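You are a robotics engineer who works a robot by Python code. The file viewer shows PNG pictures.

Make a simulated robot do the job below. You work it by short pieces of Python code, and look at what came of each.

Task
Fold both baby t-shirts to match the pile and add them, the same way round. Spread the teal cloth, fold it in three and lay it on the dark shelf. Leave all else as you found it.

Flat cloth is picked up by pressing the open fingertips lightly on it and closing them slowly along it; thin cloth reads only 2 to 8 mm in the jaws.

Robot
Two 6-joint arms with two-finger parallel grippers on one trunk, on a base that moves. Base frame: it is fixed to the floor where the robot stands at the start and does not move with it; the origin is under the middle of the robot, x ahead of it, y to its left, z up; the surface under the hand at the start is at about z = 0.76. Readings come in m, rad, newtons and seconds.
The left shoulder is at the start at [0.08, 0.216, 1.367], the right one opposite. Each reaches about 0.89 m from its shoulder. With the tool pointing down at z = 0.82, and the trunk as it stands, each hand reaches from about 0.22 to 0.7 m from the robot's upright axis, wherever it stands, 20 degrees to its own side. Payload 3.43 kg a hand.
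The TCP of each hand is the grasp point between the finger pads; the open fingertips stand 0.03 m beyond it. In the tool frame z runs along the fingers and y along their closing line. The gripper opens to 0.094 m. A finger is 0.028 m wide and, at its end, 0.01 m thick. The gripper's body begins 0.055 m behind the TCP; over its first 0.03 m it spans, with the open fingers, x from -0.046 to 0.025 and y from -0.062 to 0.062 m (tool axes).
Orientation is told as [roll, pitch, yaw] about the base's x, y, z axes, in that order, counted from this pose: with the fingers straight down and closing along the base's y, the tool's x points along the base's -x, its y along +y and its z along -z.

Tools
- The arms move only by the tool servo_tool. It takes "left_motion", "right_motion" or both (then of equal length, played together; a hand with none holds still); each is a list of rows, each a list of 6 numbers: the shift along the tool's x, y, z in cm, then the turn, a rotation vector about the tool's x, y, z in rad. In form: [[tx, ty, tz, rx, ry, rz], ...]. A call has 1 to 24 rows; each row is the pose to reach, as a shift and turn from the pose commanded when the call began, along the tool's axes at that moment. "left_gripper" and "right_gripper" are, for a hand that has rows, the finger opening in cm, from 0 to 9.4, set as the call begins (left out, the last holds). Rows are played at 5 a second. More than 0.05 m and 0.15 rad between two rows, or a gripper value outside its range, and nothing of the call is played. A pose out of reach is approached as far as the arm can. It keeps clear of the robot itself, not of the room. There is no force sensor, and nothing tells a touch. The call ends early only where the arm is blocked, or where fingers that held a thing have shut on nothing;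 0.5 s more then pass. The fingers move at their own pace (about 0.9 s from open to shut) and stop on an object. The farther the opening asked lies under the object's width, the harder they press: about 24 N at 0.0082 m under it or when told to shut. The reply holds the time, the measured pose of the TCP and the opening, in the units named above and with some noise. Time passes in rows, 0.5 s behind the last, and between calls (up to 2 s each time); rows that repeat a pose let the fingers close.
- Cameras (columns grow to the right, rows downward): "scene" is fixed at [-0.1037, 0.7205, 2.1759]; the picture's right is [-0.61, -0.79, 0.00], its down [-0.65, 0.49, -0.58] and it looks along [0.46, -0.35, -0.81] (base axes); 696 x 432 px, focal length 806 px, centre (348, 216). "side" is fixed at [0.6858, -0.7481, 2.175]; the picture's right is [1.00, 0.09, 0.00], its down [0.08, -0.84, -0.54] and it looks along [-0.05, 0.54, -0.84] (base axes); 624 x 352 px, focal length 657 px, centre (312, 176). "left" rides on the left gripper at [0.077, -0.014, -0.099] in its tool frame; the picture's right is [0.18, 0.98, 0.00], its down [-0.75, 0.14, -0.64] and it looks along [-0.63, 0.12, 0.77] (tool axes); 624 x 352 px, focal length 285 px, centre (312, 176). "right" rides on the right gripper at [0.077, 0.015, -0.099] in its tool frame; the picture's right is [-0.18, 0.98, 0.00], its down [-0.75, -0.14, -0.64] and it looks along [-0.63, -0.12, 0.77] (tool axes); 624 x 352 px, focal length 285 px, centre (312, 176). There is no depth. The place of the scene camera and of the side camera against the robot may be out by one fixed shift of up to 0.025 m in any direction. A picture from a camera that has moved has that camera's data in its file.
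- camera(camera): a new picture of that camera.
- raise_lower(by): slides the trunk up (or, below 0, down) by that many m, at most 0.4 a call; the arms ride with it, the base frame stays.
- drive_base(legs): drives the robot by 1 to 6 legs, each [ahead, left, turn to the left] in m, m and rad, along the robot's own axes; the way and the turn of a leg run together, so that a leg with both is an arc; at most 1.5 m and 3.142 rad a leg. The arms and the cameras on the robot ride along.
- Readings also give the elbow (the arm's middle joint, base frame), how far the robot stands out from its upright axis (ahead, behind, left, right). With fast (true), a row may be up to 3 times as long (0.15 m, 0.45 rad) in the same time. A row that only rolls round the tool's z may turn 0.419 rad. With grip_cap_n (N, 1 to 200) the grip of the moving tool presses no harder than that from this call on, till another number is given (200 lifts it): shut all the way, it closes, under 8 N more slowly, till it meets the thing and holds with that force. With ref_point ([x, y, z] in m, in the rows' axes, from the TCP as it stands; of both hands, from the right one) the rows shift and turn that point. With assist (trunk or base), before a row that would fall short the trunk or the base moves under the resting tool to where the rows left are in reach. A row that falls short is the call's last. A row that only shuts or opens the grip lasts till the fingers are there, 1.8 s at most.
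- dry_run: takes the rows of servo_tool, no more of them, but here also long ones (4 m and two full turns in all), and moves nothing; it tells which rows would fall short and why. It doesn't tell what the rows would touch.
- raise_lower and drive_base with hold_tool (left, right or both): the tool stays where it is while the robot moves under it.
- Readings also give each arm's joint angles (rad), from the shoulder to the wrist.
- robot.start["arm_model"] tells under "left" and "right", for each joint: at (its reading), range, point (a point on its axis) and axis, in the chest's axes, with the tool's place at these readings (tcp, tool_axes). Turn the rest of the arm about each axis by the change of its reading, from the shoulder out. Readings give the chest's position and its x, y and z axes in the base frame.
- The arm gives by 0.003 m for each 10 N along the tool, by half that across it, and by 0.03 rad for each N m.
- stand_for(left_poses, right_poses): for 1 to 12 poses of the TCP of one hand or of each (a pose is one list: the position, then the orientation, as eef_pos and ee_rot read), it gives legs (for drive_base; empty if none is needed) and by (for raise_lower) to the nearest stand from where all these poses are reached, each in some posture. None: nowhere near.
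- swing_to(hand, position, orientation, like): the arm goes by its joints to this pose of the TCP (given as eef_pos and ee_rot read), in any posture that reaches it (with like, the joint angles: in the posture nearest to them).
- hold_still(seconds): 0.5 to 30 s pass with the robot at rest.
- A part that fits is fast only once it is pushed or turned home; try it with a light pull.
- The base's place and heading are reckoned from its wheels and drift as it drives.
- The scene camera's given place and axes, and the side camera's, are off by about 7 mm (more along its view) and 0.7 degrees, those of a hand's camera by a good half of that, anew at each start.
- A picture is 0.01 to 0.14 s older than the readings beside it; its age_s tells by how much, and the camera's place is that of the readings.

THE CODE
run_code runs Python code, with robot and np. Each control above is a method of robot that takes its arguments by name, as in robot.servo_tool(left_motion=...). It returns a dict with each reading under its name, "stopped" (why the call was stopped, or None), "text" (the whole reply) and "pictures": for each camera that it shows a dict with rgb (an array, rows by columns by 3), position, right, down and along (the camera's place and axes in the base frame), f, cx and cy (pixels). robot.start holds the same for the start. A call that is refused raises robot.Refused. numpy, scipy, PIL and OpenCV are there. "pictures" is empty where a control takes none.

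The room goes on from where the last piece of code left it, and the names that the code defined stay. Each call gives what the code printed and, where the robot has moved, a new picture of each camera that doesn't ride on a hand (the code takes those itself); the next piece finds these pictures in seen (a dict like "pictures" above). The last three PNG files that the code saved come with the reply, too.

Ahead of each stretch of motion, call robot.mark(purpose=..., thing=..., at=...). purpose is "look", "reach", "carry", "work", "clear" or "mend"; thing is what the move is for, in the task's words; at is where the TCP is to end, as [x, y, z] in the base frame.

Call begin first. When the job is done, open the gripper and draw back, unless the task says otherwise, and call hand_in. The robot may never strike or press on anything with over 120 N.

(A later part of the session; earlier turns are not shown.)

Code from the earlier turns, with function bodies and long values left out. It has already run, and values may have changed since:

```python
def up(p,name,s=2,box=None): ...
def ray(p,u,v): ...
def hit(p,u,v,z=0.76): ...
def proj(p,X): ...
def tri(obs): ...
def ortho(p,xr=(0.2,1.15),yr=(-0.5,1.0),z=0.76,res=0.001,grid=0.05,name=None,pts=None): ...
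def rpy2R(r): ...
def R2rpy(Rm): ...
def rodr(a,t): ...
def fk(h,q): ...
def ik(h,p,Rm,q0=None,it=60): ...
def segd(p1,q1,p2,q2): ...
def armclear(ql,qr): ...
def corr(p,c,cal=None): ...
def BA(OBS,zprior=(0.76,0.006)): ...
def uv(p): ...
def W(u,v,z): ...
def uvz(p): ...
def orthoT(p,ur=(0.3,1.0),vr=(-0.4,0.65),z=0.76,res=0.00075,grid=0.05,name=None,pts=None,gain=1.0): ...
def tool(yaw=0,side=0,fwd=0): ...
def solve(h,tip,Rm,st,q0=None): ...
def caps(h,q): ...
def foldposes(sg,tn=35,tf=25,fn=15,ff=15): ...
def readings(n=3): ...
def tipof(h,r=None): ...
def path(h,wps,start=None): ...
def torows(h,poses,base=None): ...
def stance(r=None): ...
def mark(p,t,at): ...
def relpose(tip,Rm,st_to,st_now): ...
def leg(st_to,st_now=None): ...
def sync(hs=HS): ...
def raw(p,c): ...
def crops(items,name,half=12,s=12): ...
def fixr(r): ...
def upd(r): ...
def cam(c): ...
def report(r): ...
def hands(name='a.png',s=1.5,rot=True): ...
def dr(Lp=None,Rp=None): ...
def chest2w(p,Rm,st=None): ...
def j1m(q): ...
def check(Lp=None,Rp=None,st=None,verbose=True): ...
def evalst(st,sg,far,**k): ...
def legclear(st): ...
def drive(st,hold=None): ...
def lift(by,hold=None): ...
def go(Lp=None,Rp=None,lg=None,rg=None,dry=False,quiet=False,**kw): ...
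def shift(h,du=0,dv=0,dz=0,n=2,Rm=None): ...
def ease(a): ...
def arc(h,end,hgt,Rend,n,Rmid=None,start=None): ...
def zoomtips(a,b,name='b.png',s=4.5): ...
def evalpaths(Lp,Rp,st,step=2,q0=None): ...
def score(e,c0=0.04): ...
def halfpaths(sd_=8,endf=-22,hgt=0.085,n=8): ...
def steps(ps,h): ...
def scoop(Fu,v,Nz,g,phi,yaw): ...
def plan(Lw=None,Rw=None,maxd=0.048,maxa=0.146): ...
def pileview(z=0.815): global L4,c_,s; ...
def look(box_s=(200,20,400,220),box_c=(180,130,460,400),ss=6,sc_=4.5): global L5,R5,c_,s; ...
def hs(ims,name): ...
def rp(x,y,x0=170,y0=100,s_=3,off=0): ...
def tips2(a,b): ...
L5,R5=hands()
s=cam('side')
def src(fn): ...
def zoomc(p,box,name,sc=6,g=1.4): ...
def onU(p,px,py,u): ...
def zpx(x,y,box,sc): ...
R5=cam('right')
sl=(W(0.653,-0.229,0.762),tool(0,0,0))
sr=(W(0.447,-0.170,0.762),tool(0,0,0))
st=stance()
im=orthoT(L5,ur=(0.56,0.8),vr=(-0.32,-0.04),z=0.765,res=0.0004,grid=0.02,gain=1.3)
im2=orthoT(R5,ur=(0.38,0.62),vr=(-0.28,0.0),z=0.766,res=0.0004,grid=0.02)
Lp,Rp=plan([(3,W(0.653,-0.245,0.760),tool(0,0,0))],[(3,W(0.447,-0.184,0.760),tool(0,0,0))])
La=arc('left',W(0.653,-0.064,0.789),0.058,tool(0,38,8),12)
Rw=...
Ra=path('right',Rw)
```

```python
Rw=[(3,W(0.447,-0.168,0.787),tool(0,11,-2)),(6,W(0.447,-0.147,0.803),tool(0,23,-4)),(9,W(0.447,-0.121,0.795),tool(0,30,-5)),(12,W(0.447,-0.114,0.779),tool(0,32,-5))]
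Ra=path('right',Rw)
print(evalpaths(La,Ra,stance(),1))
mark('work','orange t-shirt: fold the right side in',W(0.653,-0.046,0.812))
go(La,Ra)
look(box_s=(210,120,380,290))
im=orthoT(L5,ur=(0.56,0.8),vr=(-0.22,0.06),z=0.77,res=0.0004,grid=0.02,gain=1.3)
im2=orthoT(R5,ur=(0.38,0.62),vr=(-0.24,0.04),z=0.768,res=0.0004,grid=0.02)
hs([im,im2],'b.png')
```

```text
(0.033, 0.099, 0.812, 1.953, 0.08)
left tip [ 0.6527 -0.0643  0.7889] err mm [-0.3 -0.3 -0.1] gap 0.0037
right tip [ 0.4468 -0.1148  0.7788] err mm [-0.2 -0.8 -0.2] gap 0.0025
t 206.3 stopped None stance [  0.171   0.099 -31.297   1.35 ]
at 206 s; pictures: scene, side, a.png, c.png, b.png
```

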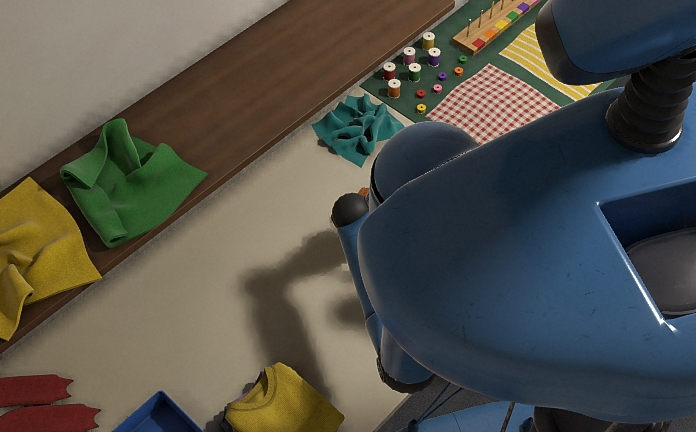

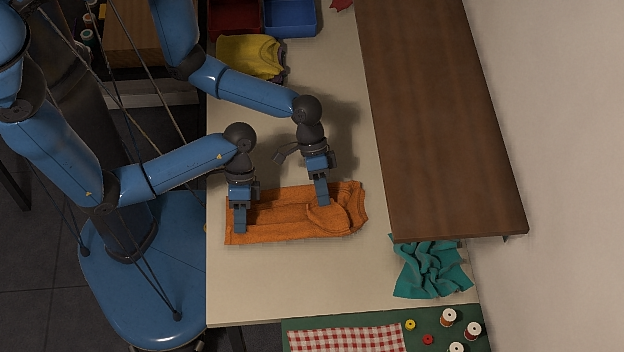

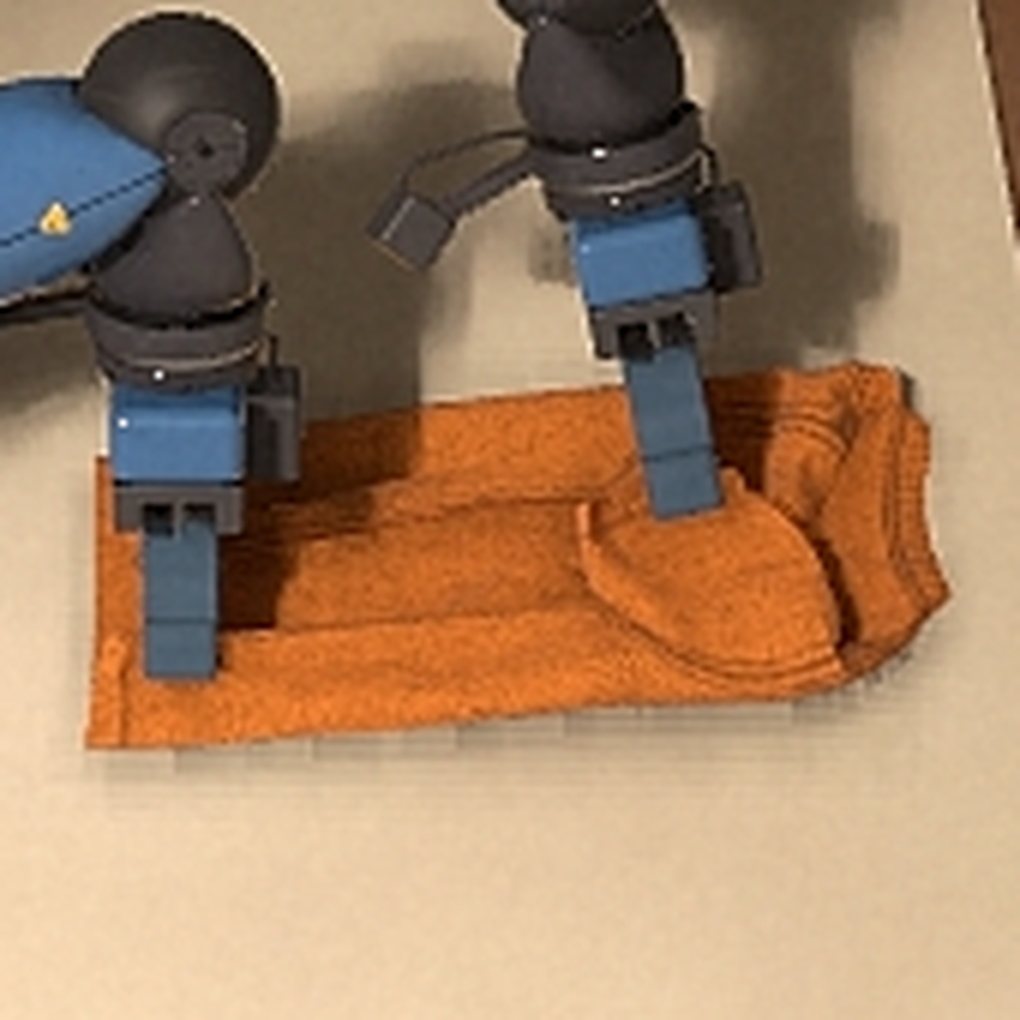

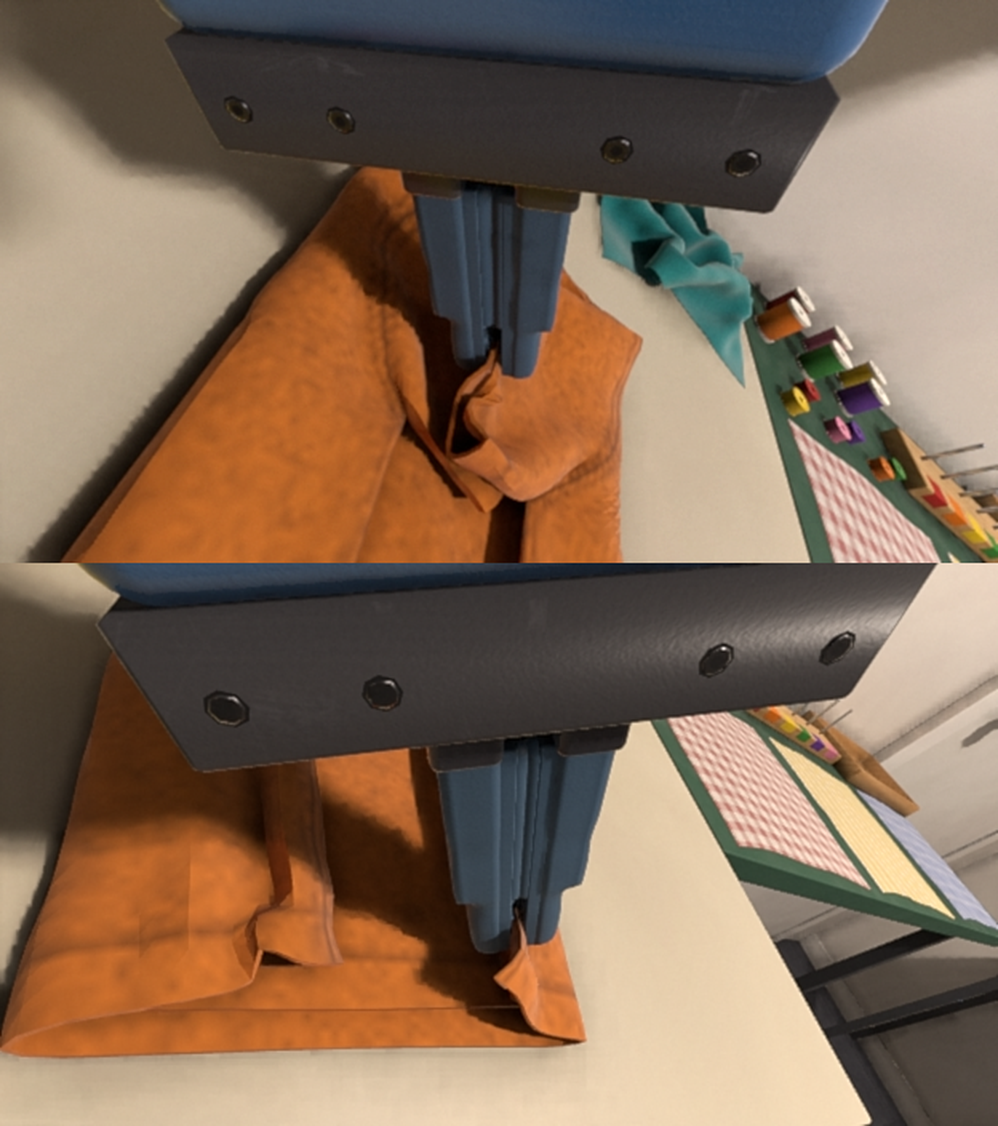

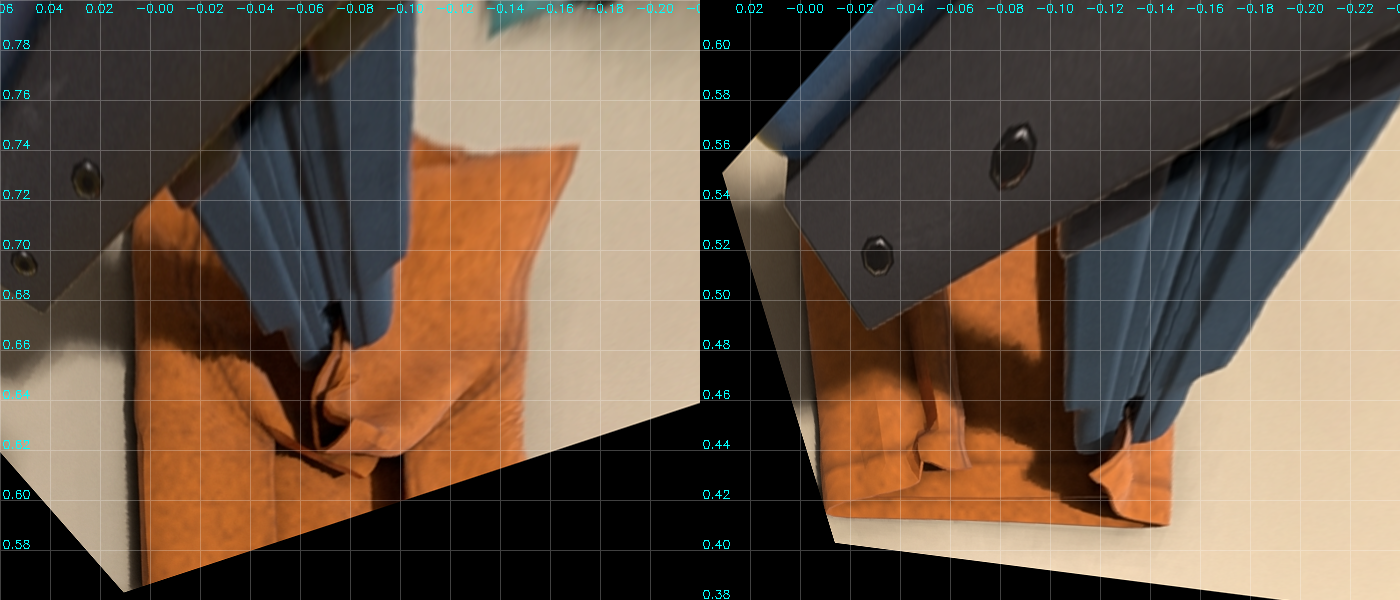

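```python
st=stance()
Lw=[(2,W(0.653,-0.058,0.795),tool(0,33,8)),(5,W(0.653,-0.035,0.788),tool(0,17,8)),(9,W(0.653,-0.005,0.784),tool(0,3,8)),(11,W(0.645,0.0,0.815),tool(0,3,8))]
Rw=[(2,W(0.446,-0.112,0.785),tool(0,26,-4)),(5,W(0.443,-0.095,0.779),tool(0,12,-2)),(9,W(0.441,-0.078,0.776),tool(0,0,0)),(11,W(0.441,-0.080,0.81),tool(0,-3,0))]
Lp,Rp=plan(Lw,Rw);print(len(Lp),evalpaths(Lp,Rp,st,1))
mark('clear','orange t-shirt: let go and smooth the right flap',W(0.55,-0.04,0.84))
go(Lp,Rp,lg=3.4,rg=3.2)
look(box_s=(210,120,380,290))
hs([orthoT(s,ur=(0.35,0.85),vr=(-0.34,0.25),z=0.77,res=0.0005,gain=1.3)],'b.png')
def halfpaths(vl,vr,u0=0.423,u1=0.708,sd=4,f0=7):
    out=[]
    for v,yaw,sg in ((vl,-90,1),(vr,90,-1)):
        a=(W(u0+0.014,v,0.762),tool(yaw,sg*sd,f0))
        k=(u1-u0-0.014)/(0.722-0.441)
        w=[(r_,W(u0+0.014+(u-0.441)*k,v,0.762+(z-0.762)*k if r_<17 else z),tool(yaw,sg*sd,f)) for r_,u,z,f in [(3,.465,.812,10),(7,.545,.868,14),(10,.62,.868,12),(13,.685,.832,2),(17,.722,.792,-15)]]
        out.append([(W(u0,v,0.761),tool(yaw,sg*sd,f0))]+path('left' if sg>0 else 'right',w,a))
    return out
Lh,Rh=halfpaths(-0.025,-0.132)
for st_ in [(0.17,0.03,-10,1.35),(0.171,0.099,-22,1.35),(0.171,0.099,-25,1.35),(0.171,0.099,-28,1.35),(0.171,0.099,-31.3,1.35),(0.17,0.06,-16,1.35)]:
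    e=evalpaths(Lh,Rh,st_,2);print(st_,e,round(score(e),2),round(legclear(st_),3))
```

```text
11 (0.039, 0.119, 1.662, 1.923, 0.106)
left tip [ 0.6447 -0.      0.8152] err mm [-0.3 -0.   0.2] gap 0.0338
right tip [ 0.4407 -0.0807  0.8103] err mm [-0.3 -0.7  0.3] gap 0.0315
t 208.9 stopped None stance [  0.171   0.099 -31.297   1.35 ]
(0.17, 0.03, -10, 1.35) (0.025, 0.081, 0.845, 1.813, 0.039) 0.62 0.044
(0.171, 0.099, -22, 1.35) None -9 0.111
(0.171, 0.099, -25, 1.35) None -9 0.117
(0.171, 0.099, -28, 1.35) None -9 0.124
(0.171, 0.099, -31.3, 1.35) None -9 0.132
(0.17, 0.06, -16, 1.35) (0.025, 0.091, 0.626, 1.825, 0.039) 0.62 0.074
at 209 s; pictures: scene, side, a.png, c.png, b.png
```

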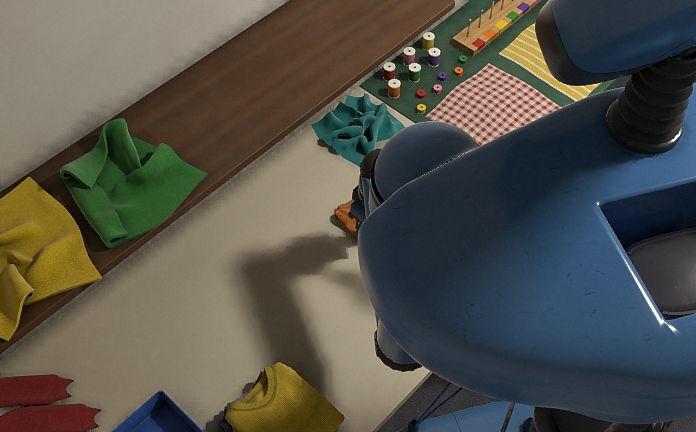

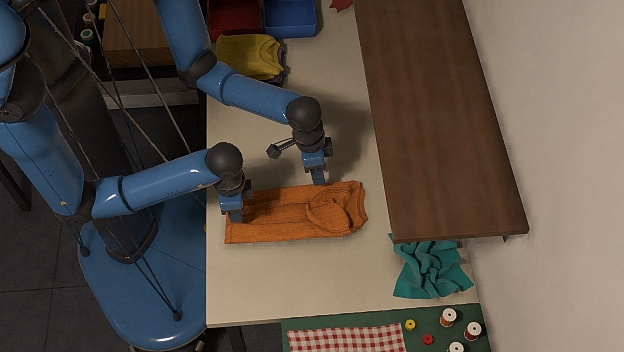

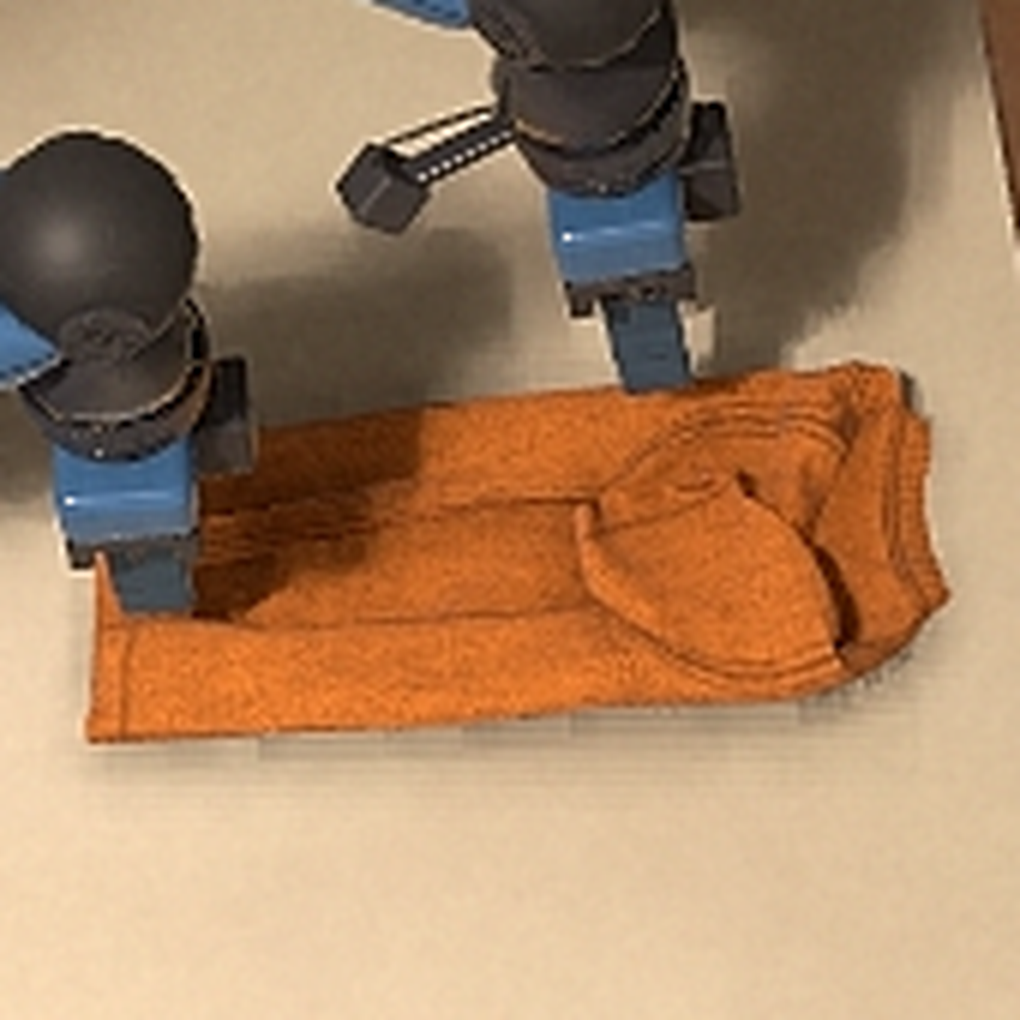

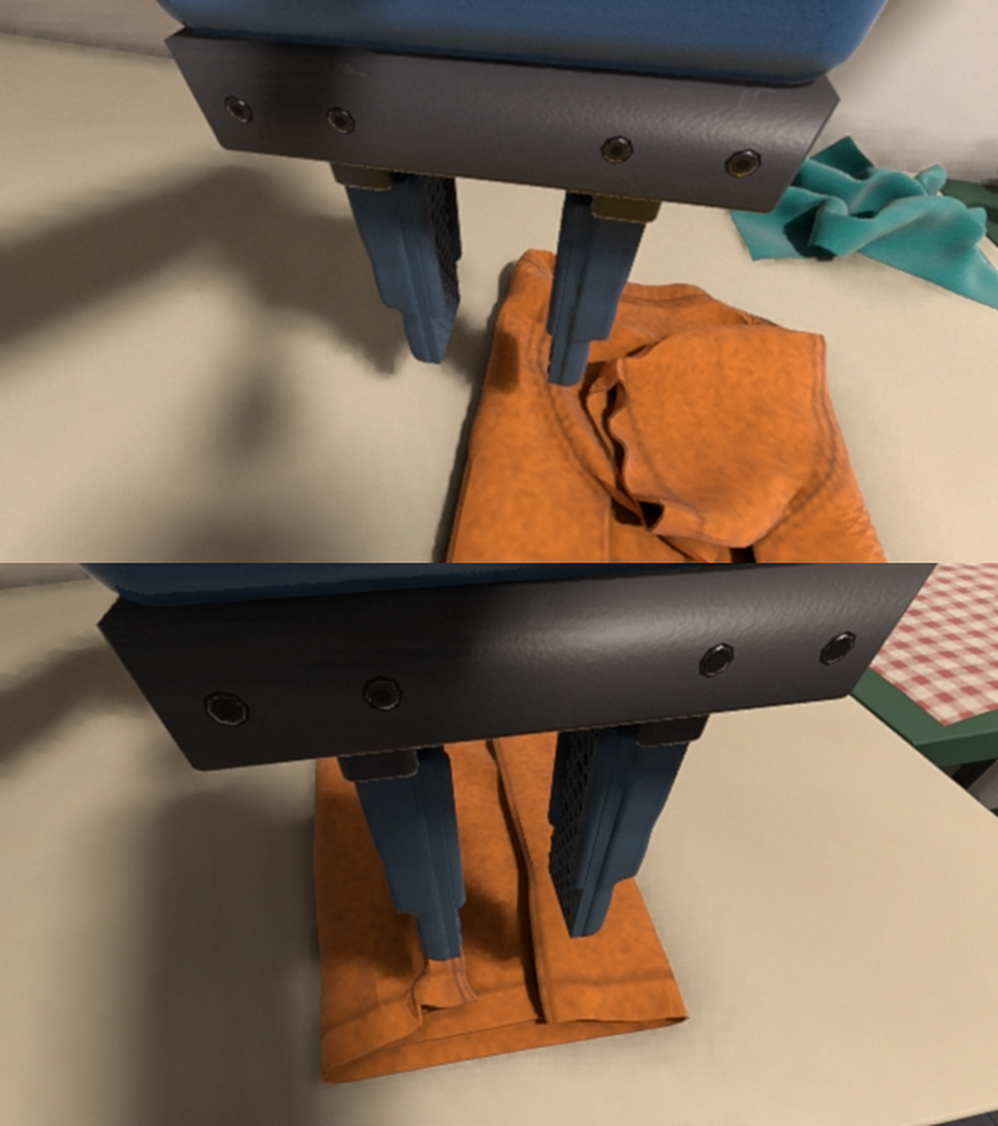

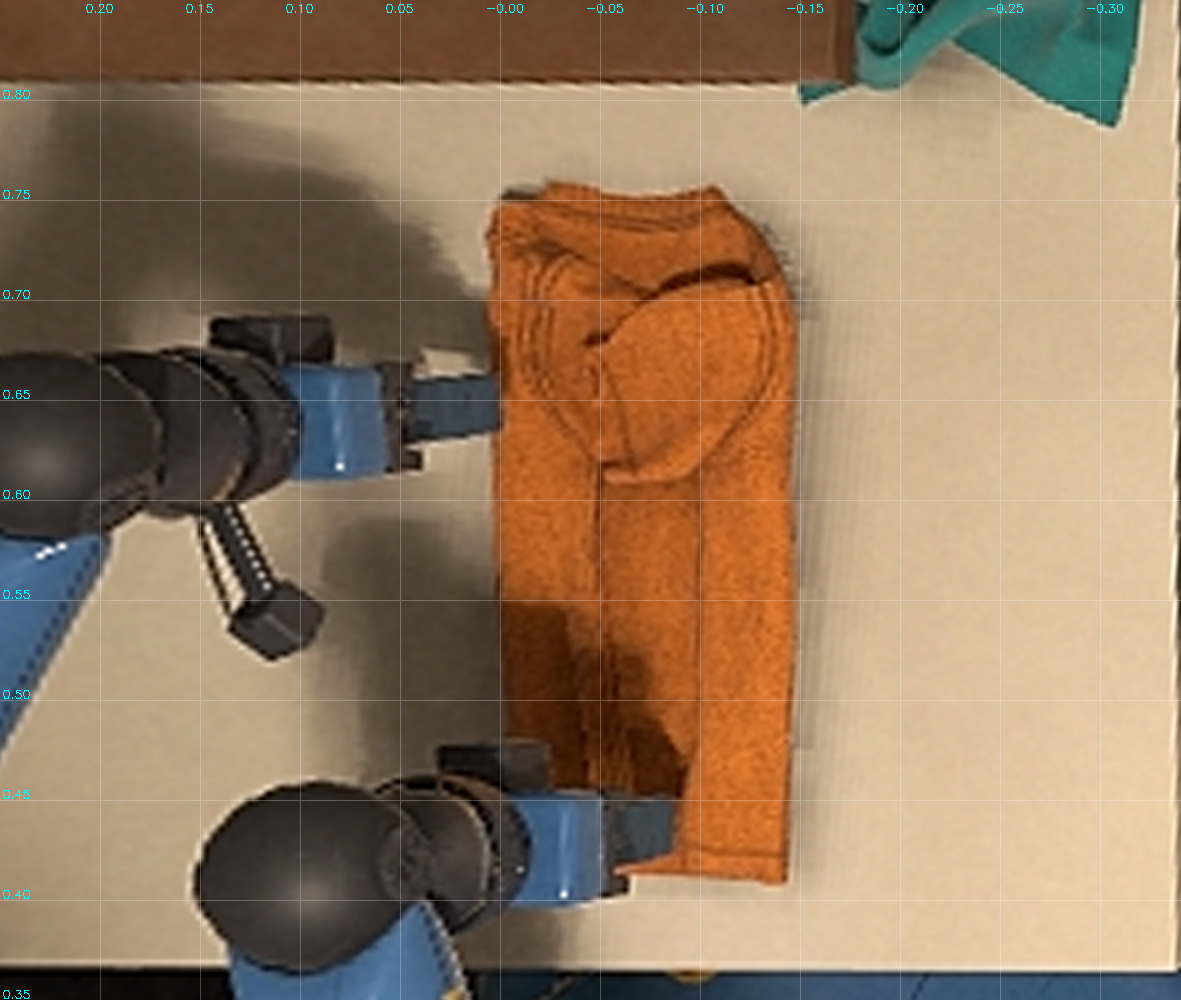

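```python
for sd in (5,7):
  Lh,Rh=halfpaths(-0.026,-0.127,0.421,0.705,sd)
  for st_ in [(0.17,0.04,-12,1.35),(0.17,0.05,-14,1.35),(0.17,0.05,-16,1.35)]:
    e=evalpaths(Lh,Rh,st_,2);print(sd,st_,e,round(score(e),2),round(legclear(st_),3))
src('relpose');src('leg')
```

```text
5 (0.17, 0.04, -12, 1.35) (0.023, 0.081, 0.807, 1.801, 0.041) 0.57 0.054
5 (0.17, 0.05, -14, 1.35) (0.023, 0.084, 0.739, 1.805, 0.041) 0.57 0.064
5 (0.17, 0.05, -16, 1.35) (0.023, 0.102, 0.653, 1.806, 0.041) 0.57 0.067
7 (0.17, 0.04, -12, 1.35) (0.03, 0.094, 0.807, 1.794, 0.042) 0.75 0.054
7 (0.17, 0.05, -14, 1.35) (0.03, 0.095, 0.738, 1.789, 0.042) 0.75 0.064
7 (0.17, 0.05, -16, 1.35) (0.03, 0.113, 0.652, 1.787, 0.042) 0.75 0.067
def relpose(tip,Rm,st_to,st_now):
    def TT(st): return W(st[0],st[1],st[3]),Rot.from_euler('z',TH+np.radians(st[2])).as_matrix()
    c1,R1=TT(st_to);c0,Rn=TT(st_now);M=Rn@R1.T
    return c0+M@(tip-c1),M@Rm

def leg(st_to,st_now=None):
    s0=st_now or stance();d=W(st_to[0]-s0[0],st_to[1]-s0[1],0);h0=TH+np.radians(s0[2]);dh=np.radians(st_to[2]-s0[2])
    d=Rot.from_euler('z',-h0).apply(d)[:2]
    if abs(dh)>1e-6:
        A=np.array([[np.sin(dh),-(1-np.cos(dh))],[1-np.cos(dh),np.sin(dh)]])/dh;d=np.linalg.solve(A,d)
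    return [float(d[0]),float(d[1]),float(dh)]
at 209 s; pictures: none, as the robot has not moved
```

```python
mark('reach','orange t-shirt: hem of the folded strip',W(0.421,-0.076,0.79))
drive((0.17,0.045,-13))
st=stance()
Lw=[(6,W(0.54,0.07,0.825),tool(-42,6,7)),(12,W(0.421,-0.026,0.795),tool(-90,6,7))]
Rw=[(6,W(0.44,-0.115,0.82),tool(50,-6,5)),(12,W(0.421,-0.127,0.795),tool(90,-6,7))]
Lp,Rp=plan(Lw,Rw);print(len(Lp),evalpaths(Lp,Rp,st,1));o=check(Lp,Rp,st)
```

```text
left tip [0.6511 0.1036 0.8152] err mm [0. 0. 0.] gap 0.0338
right tip [ 0.4837 -0.0378  0.8101] err mm [0. 0. 0.] gap 0.0315
t 210.5 stopped None stance [  0.17    0.047 -12.613   1.35 ]
19 (0.028, 0.081, 1.894, 1.864, 0.105)
ik bad [] | arm clear 18 (np.float64(0.028), 'body', 'body') | shelf 0.105 | end q [-0.97 -0.26  0.    2.06 -0.07 -1.66 -0.39] [-0.38 -0.45  0.    2.2   0.08 -1.61 -1.4 ]
   chest margin L 0.08 R 0.40 max|j6| 1.74 1.86 min elbow 1.89 1.98
at 211 s; pictures: scene, side
```

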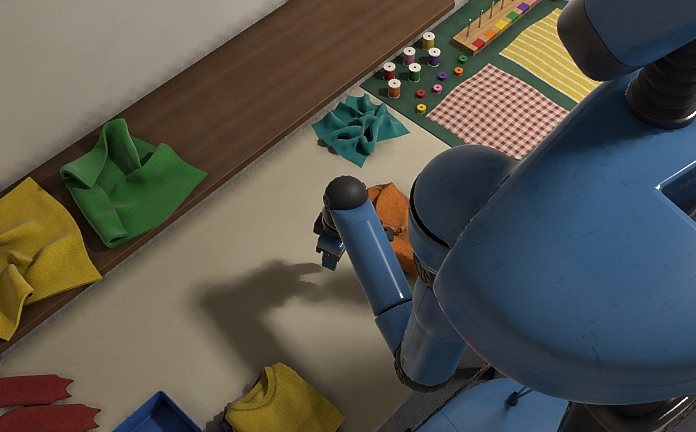

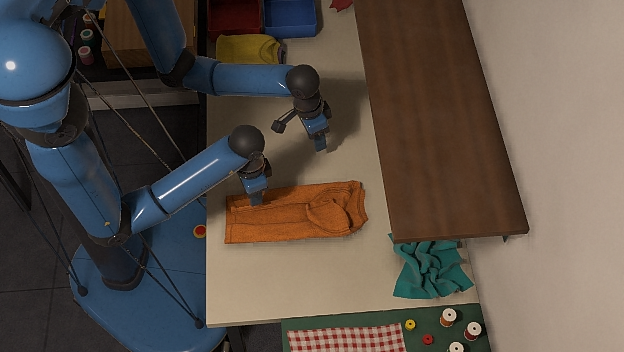

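```python
Lw=[(6,W(0.54,0.07,0.825),tool(-45,6,7)),(12,W(0.421,-0.026,0.795),tool(-90,6,7))]
Rw=[(6,W(0.44,-0.115,0.82),tool(45,-6,5)),(12,W(0.421,-0.127,0.795),tool(90,-6,7))]
Lp,Rp=plan(Lw,Rw);print(len(Lp),evalpaths(Lp,Rp,st,1))
go(Lp,Rp,lg=4.0,rg=4.0)
look(box_s=(210,120,380,290))
im=orthoT(L5,ur=(0.36,0.56),vr=(-0.18,0.06),z=0.765,res=0.0003,grid=0.02,gain=1.3)
im2=orthoT(R5,ur=(0.36,0.56),vr=(-0.2,0.04),z=0.765,res=0.0003,grid=0.02)
hs([im,im2],'b.png')
```

```text
21 (0.028, 0.081, 1.892, 1.864, 0.105)
left tip [ 0.4209 -0.0271  0.7952] err mm [-0.1 -1.1  0.2] gap 0.0398
right tip [ 0.4209 -0.1275  0.7949] err mm [-0.1 -0.5 -0.1] gap 0.0395
t 215.2 stopped None stance [  0.171   0.045 -12.608   1.35 ]
at 215 s; pictures: scene, side, a.png, c.png, b.png
```

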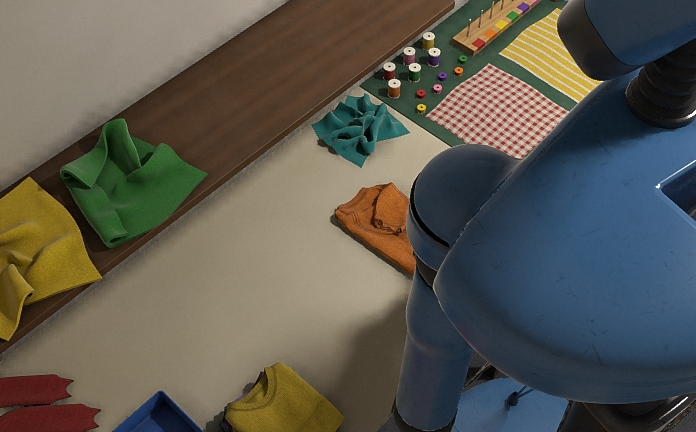

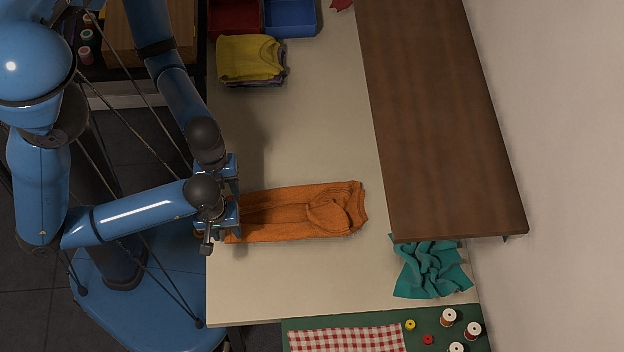

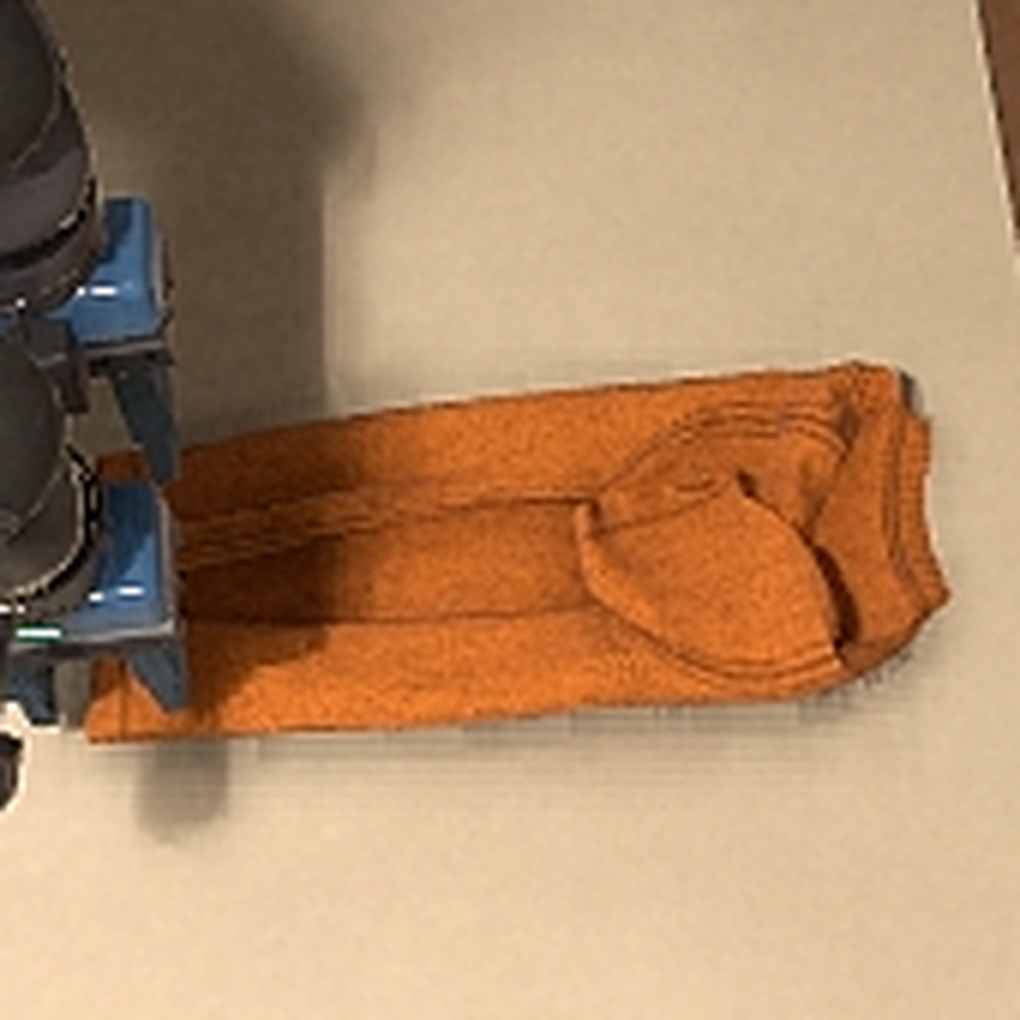

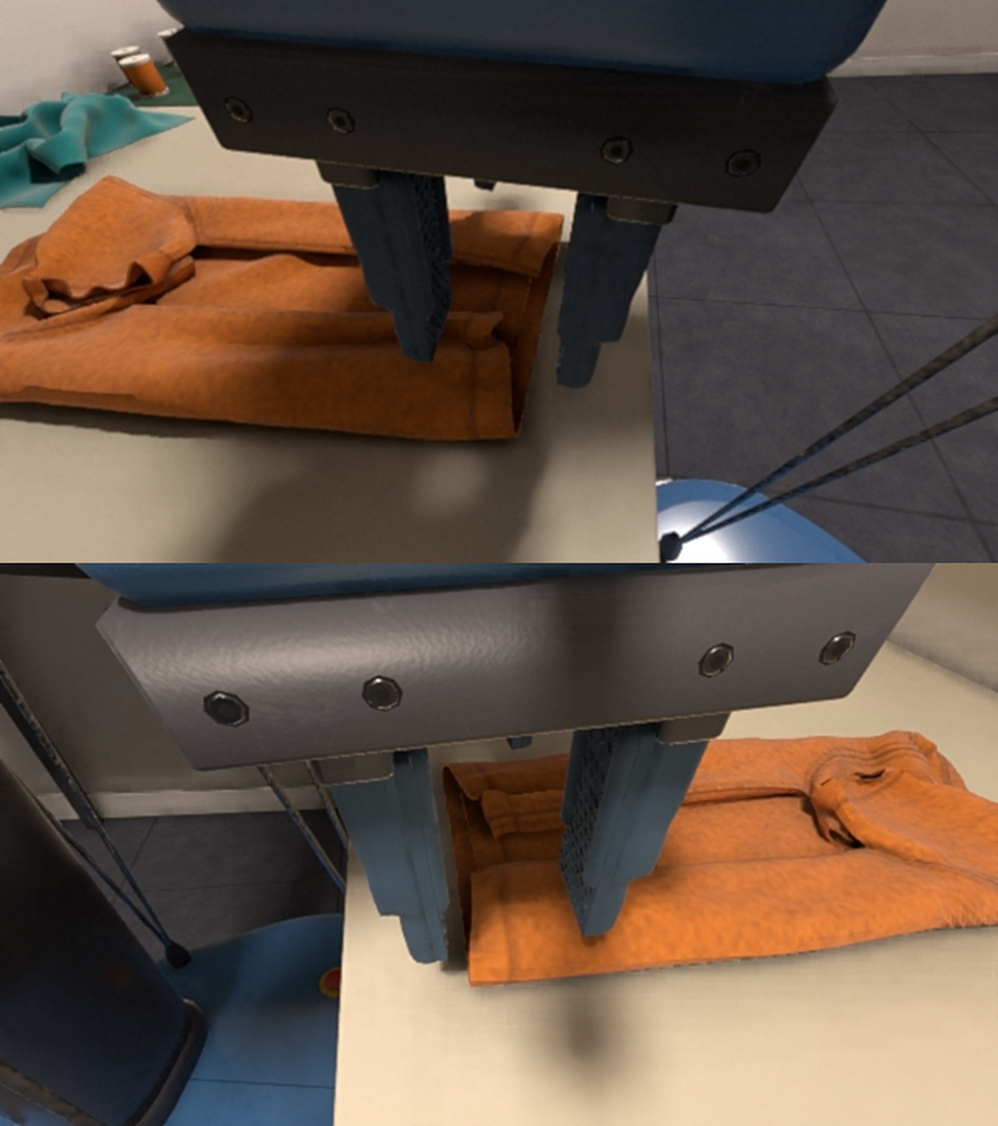

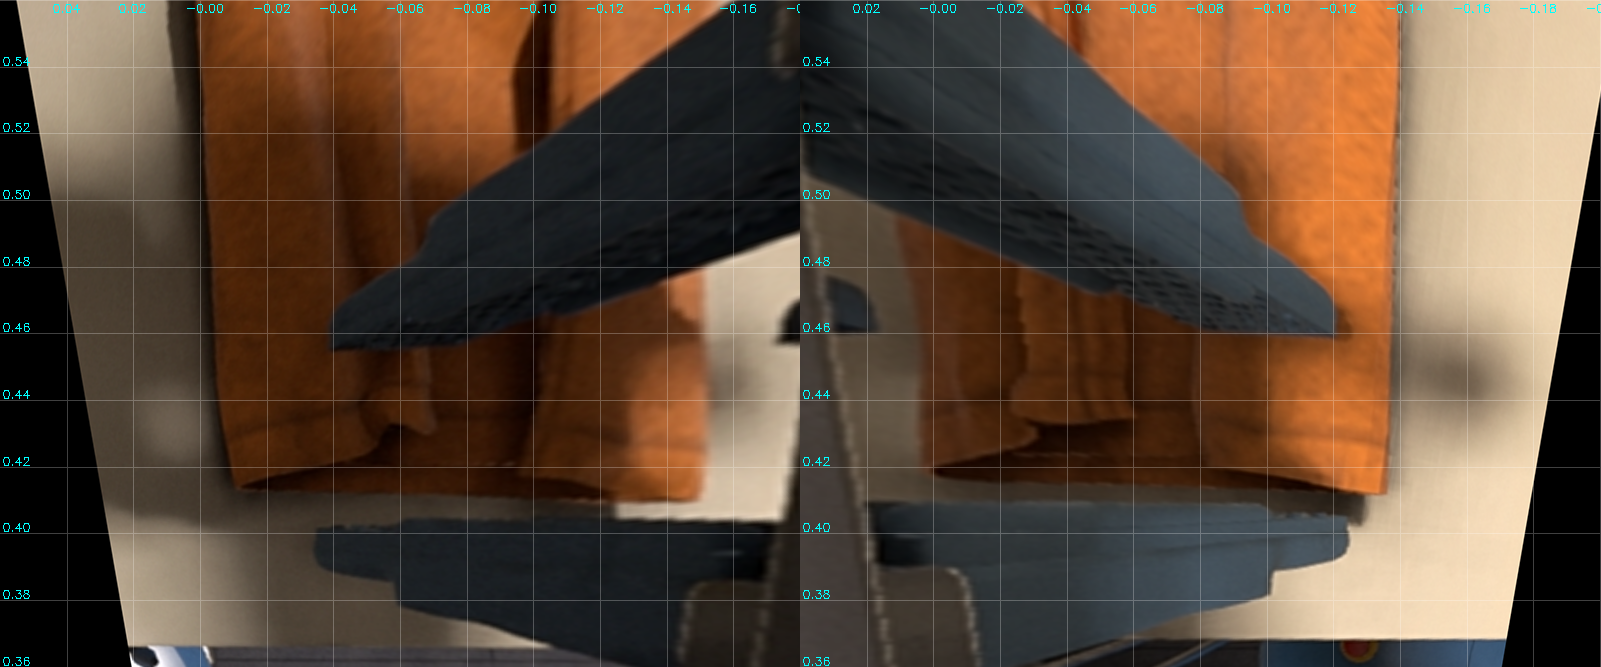

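```python
Lp,Rp=plan([(3,W(0.426,-0.025,0.7615),tool(-90,6,7))],[(3,W(0.425,-0.125,0.7615),tool(90,-6,7))])
print(evalpaths(Lp,Rp,stance(),1))
go(Lp,Rp,quiet=True)
go(shift('left',0.008,0,0,1),shift('right',0.008,0,0,1),lg=2.2,rg=2.2,quiet=True)
go(shift('left',0.007,0,0,1),shift('right',0.007,0,0,1),lg=0,rg=0)
hands('a.png')
k=(0.708-0.441)/(0.722-0.441)
ww=[(3,.465,.812,10),(7,.545,.868,14),(10,.62,.868,12),(13,.685,.832,2),(17,.722,.795,-15)]
Lw=[(r_,W(0.441+(u-0.441)*k,-0.025+0.003*r_/17,0.762+(z-0.762)*k if r_<17 else z),tool(-90,6,f)) for r_,u,z,f in ww]
Rw=[(r_,W(0.441+(u-0.441)*k,-0.125+0.002*r_/17,0.762+(z-0.762)*k if r_<17 else z),tool(90,-6,f)) for r_,u,z,f in ww]
Lp,Rp=plan(Lw,Rw);print(len(Lp),evalpaths(Lp,Rp,stance(),1))
```

```text
(0.027, 0.086, 1.964, 1.631, 0.321)
left tip [ 0.4415 -0.0265  0.764 ] err mm [ 0.5 -1.5  2.5] gap 0.0063
right tip [ 0.4412 -0.1254  0.7633] err mm [ 1.2 -0.4  1.8] gap 0.006
t 218.8 stopped None stance [  0.17    0.046 -12.608   1.35 ]
17 (0.026, 0.158, 0.778, 1.792, 0.039)
at 219 s; pictures: scene, side, a.png
```

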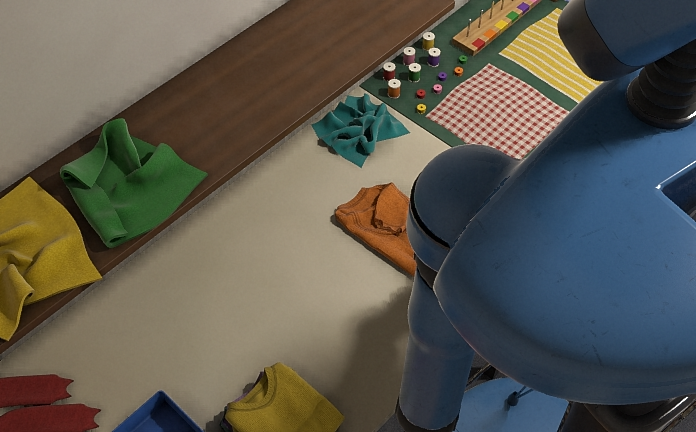

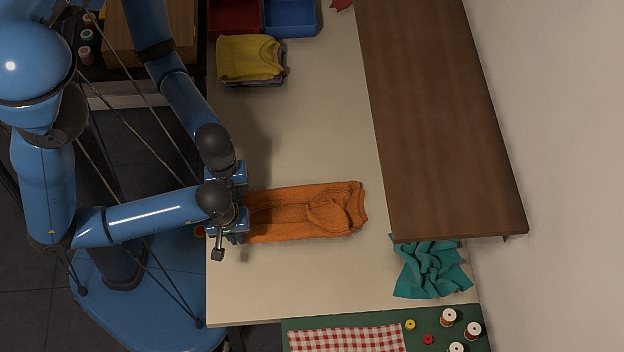

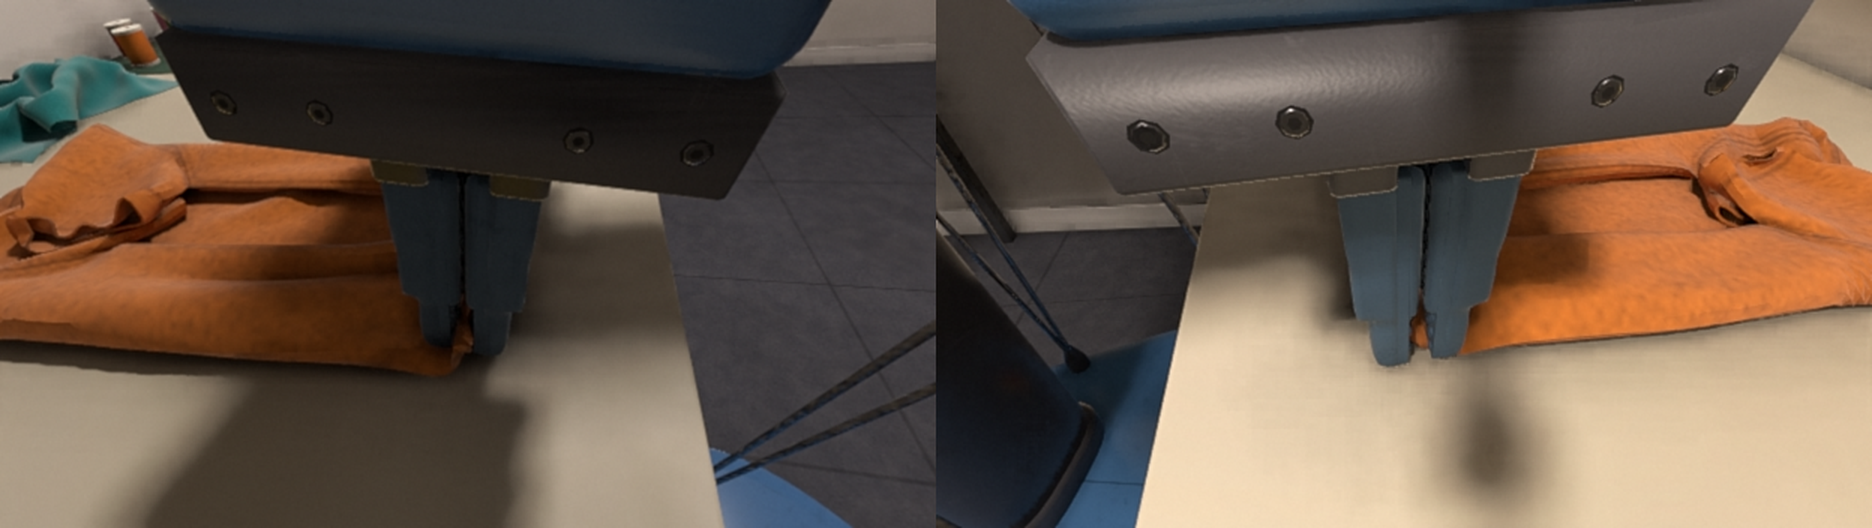

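```python
mark('work','orange t-shirt: fold it in half',W(0.715,-0.073,0.824))
go(Lp,Rp)
look(box_s=(210,120,380,290))
im=orthoT(L5,ur=(0.54,0.8),vr=(-0.18,0.06),z=0.78,res=0.0004,grid=0.02,gain=1.3)
im2=orthoT(R5,ur=(0.54,0.8),vr=(-0.2,0.04),z=0.78,res=0.0004,grid=0.02)
hs([im,im2],'b.png')
```

```text
left tip [ 0.7081 -0.0223  0.7951] err mm [ 0.1 -0.3  0.1] gap 0.0053
right tip [ 0.7087 -0.1234  0.7947] err mm [ 0.7 -0.4 -0.3] gap 0.0043
t 222.7 stopped None stance [  0.171   0.045 -12.608   1.35 ]
at 223 s; pictures: scene, side, a.png, c.png, b.png
```

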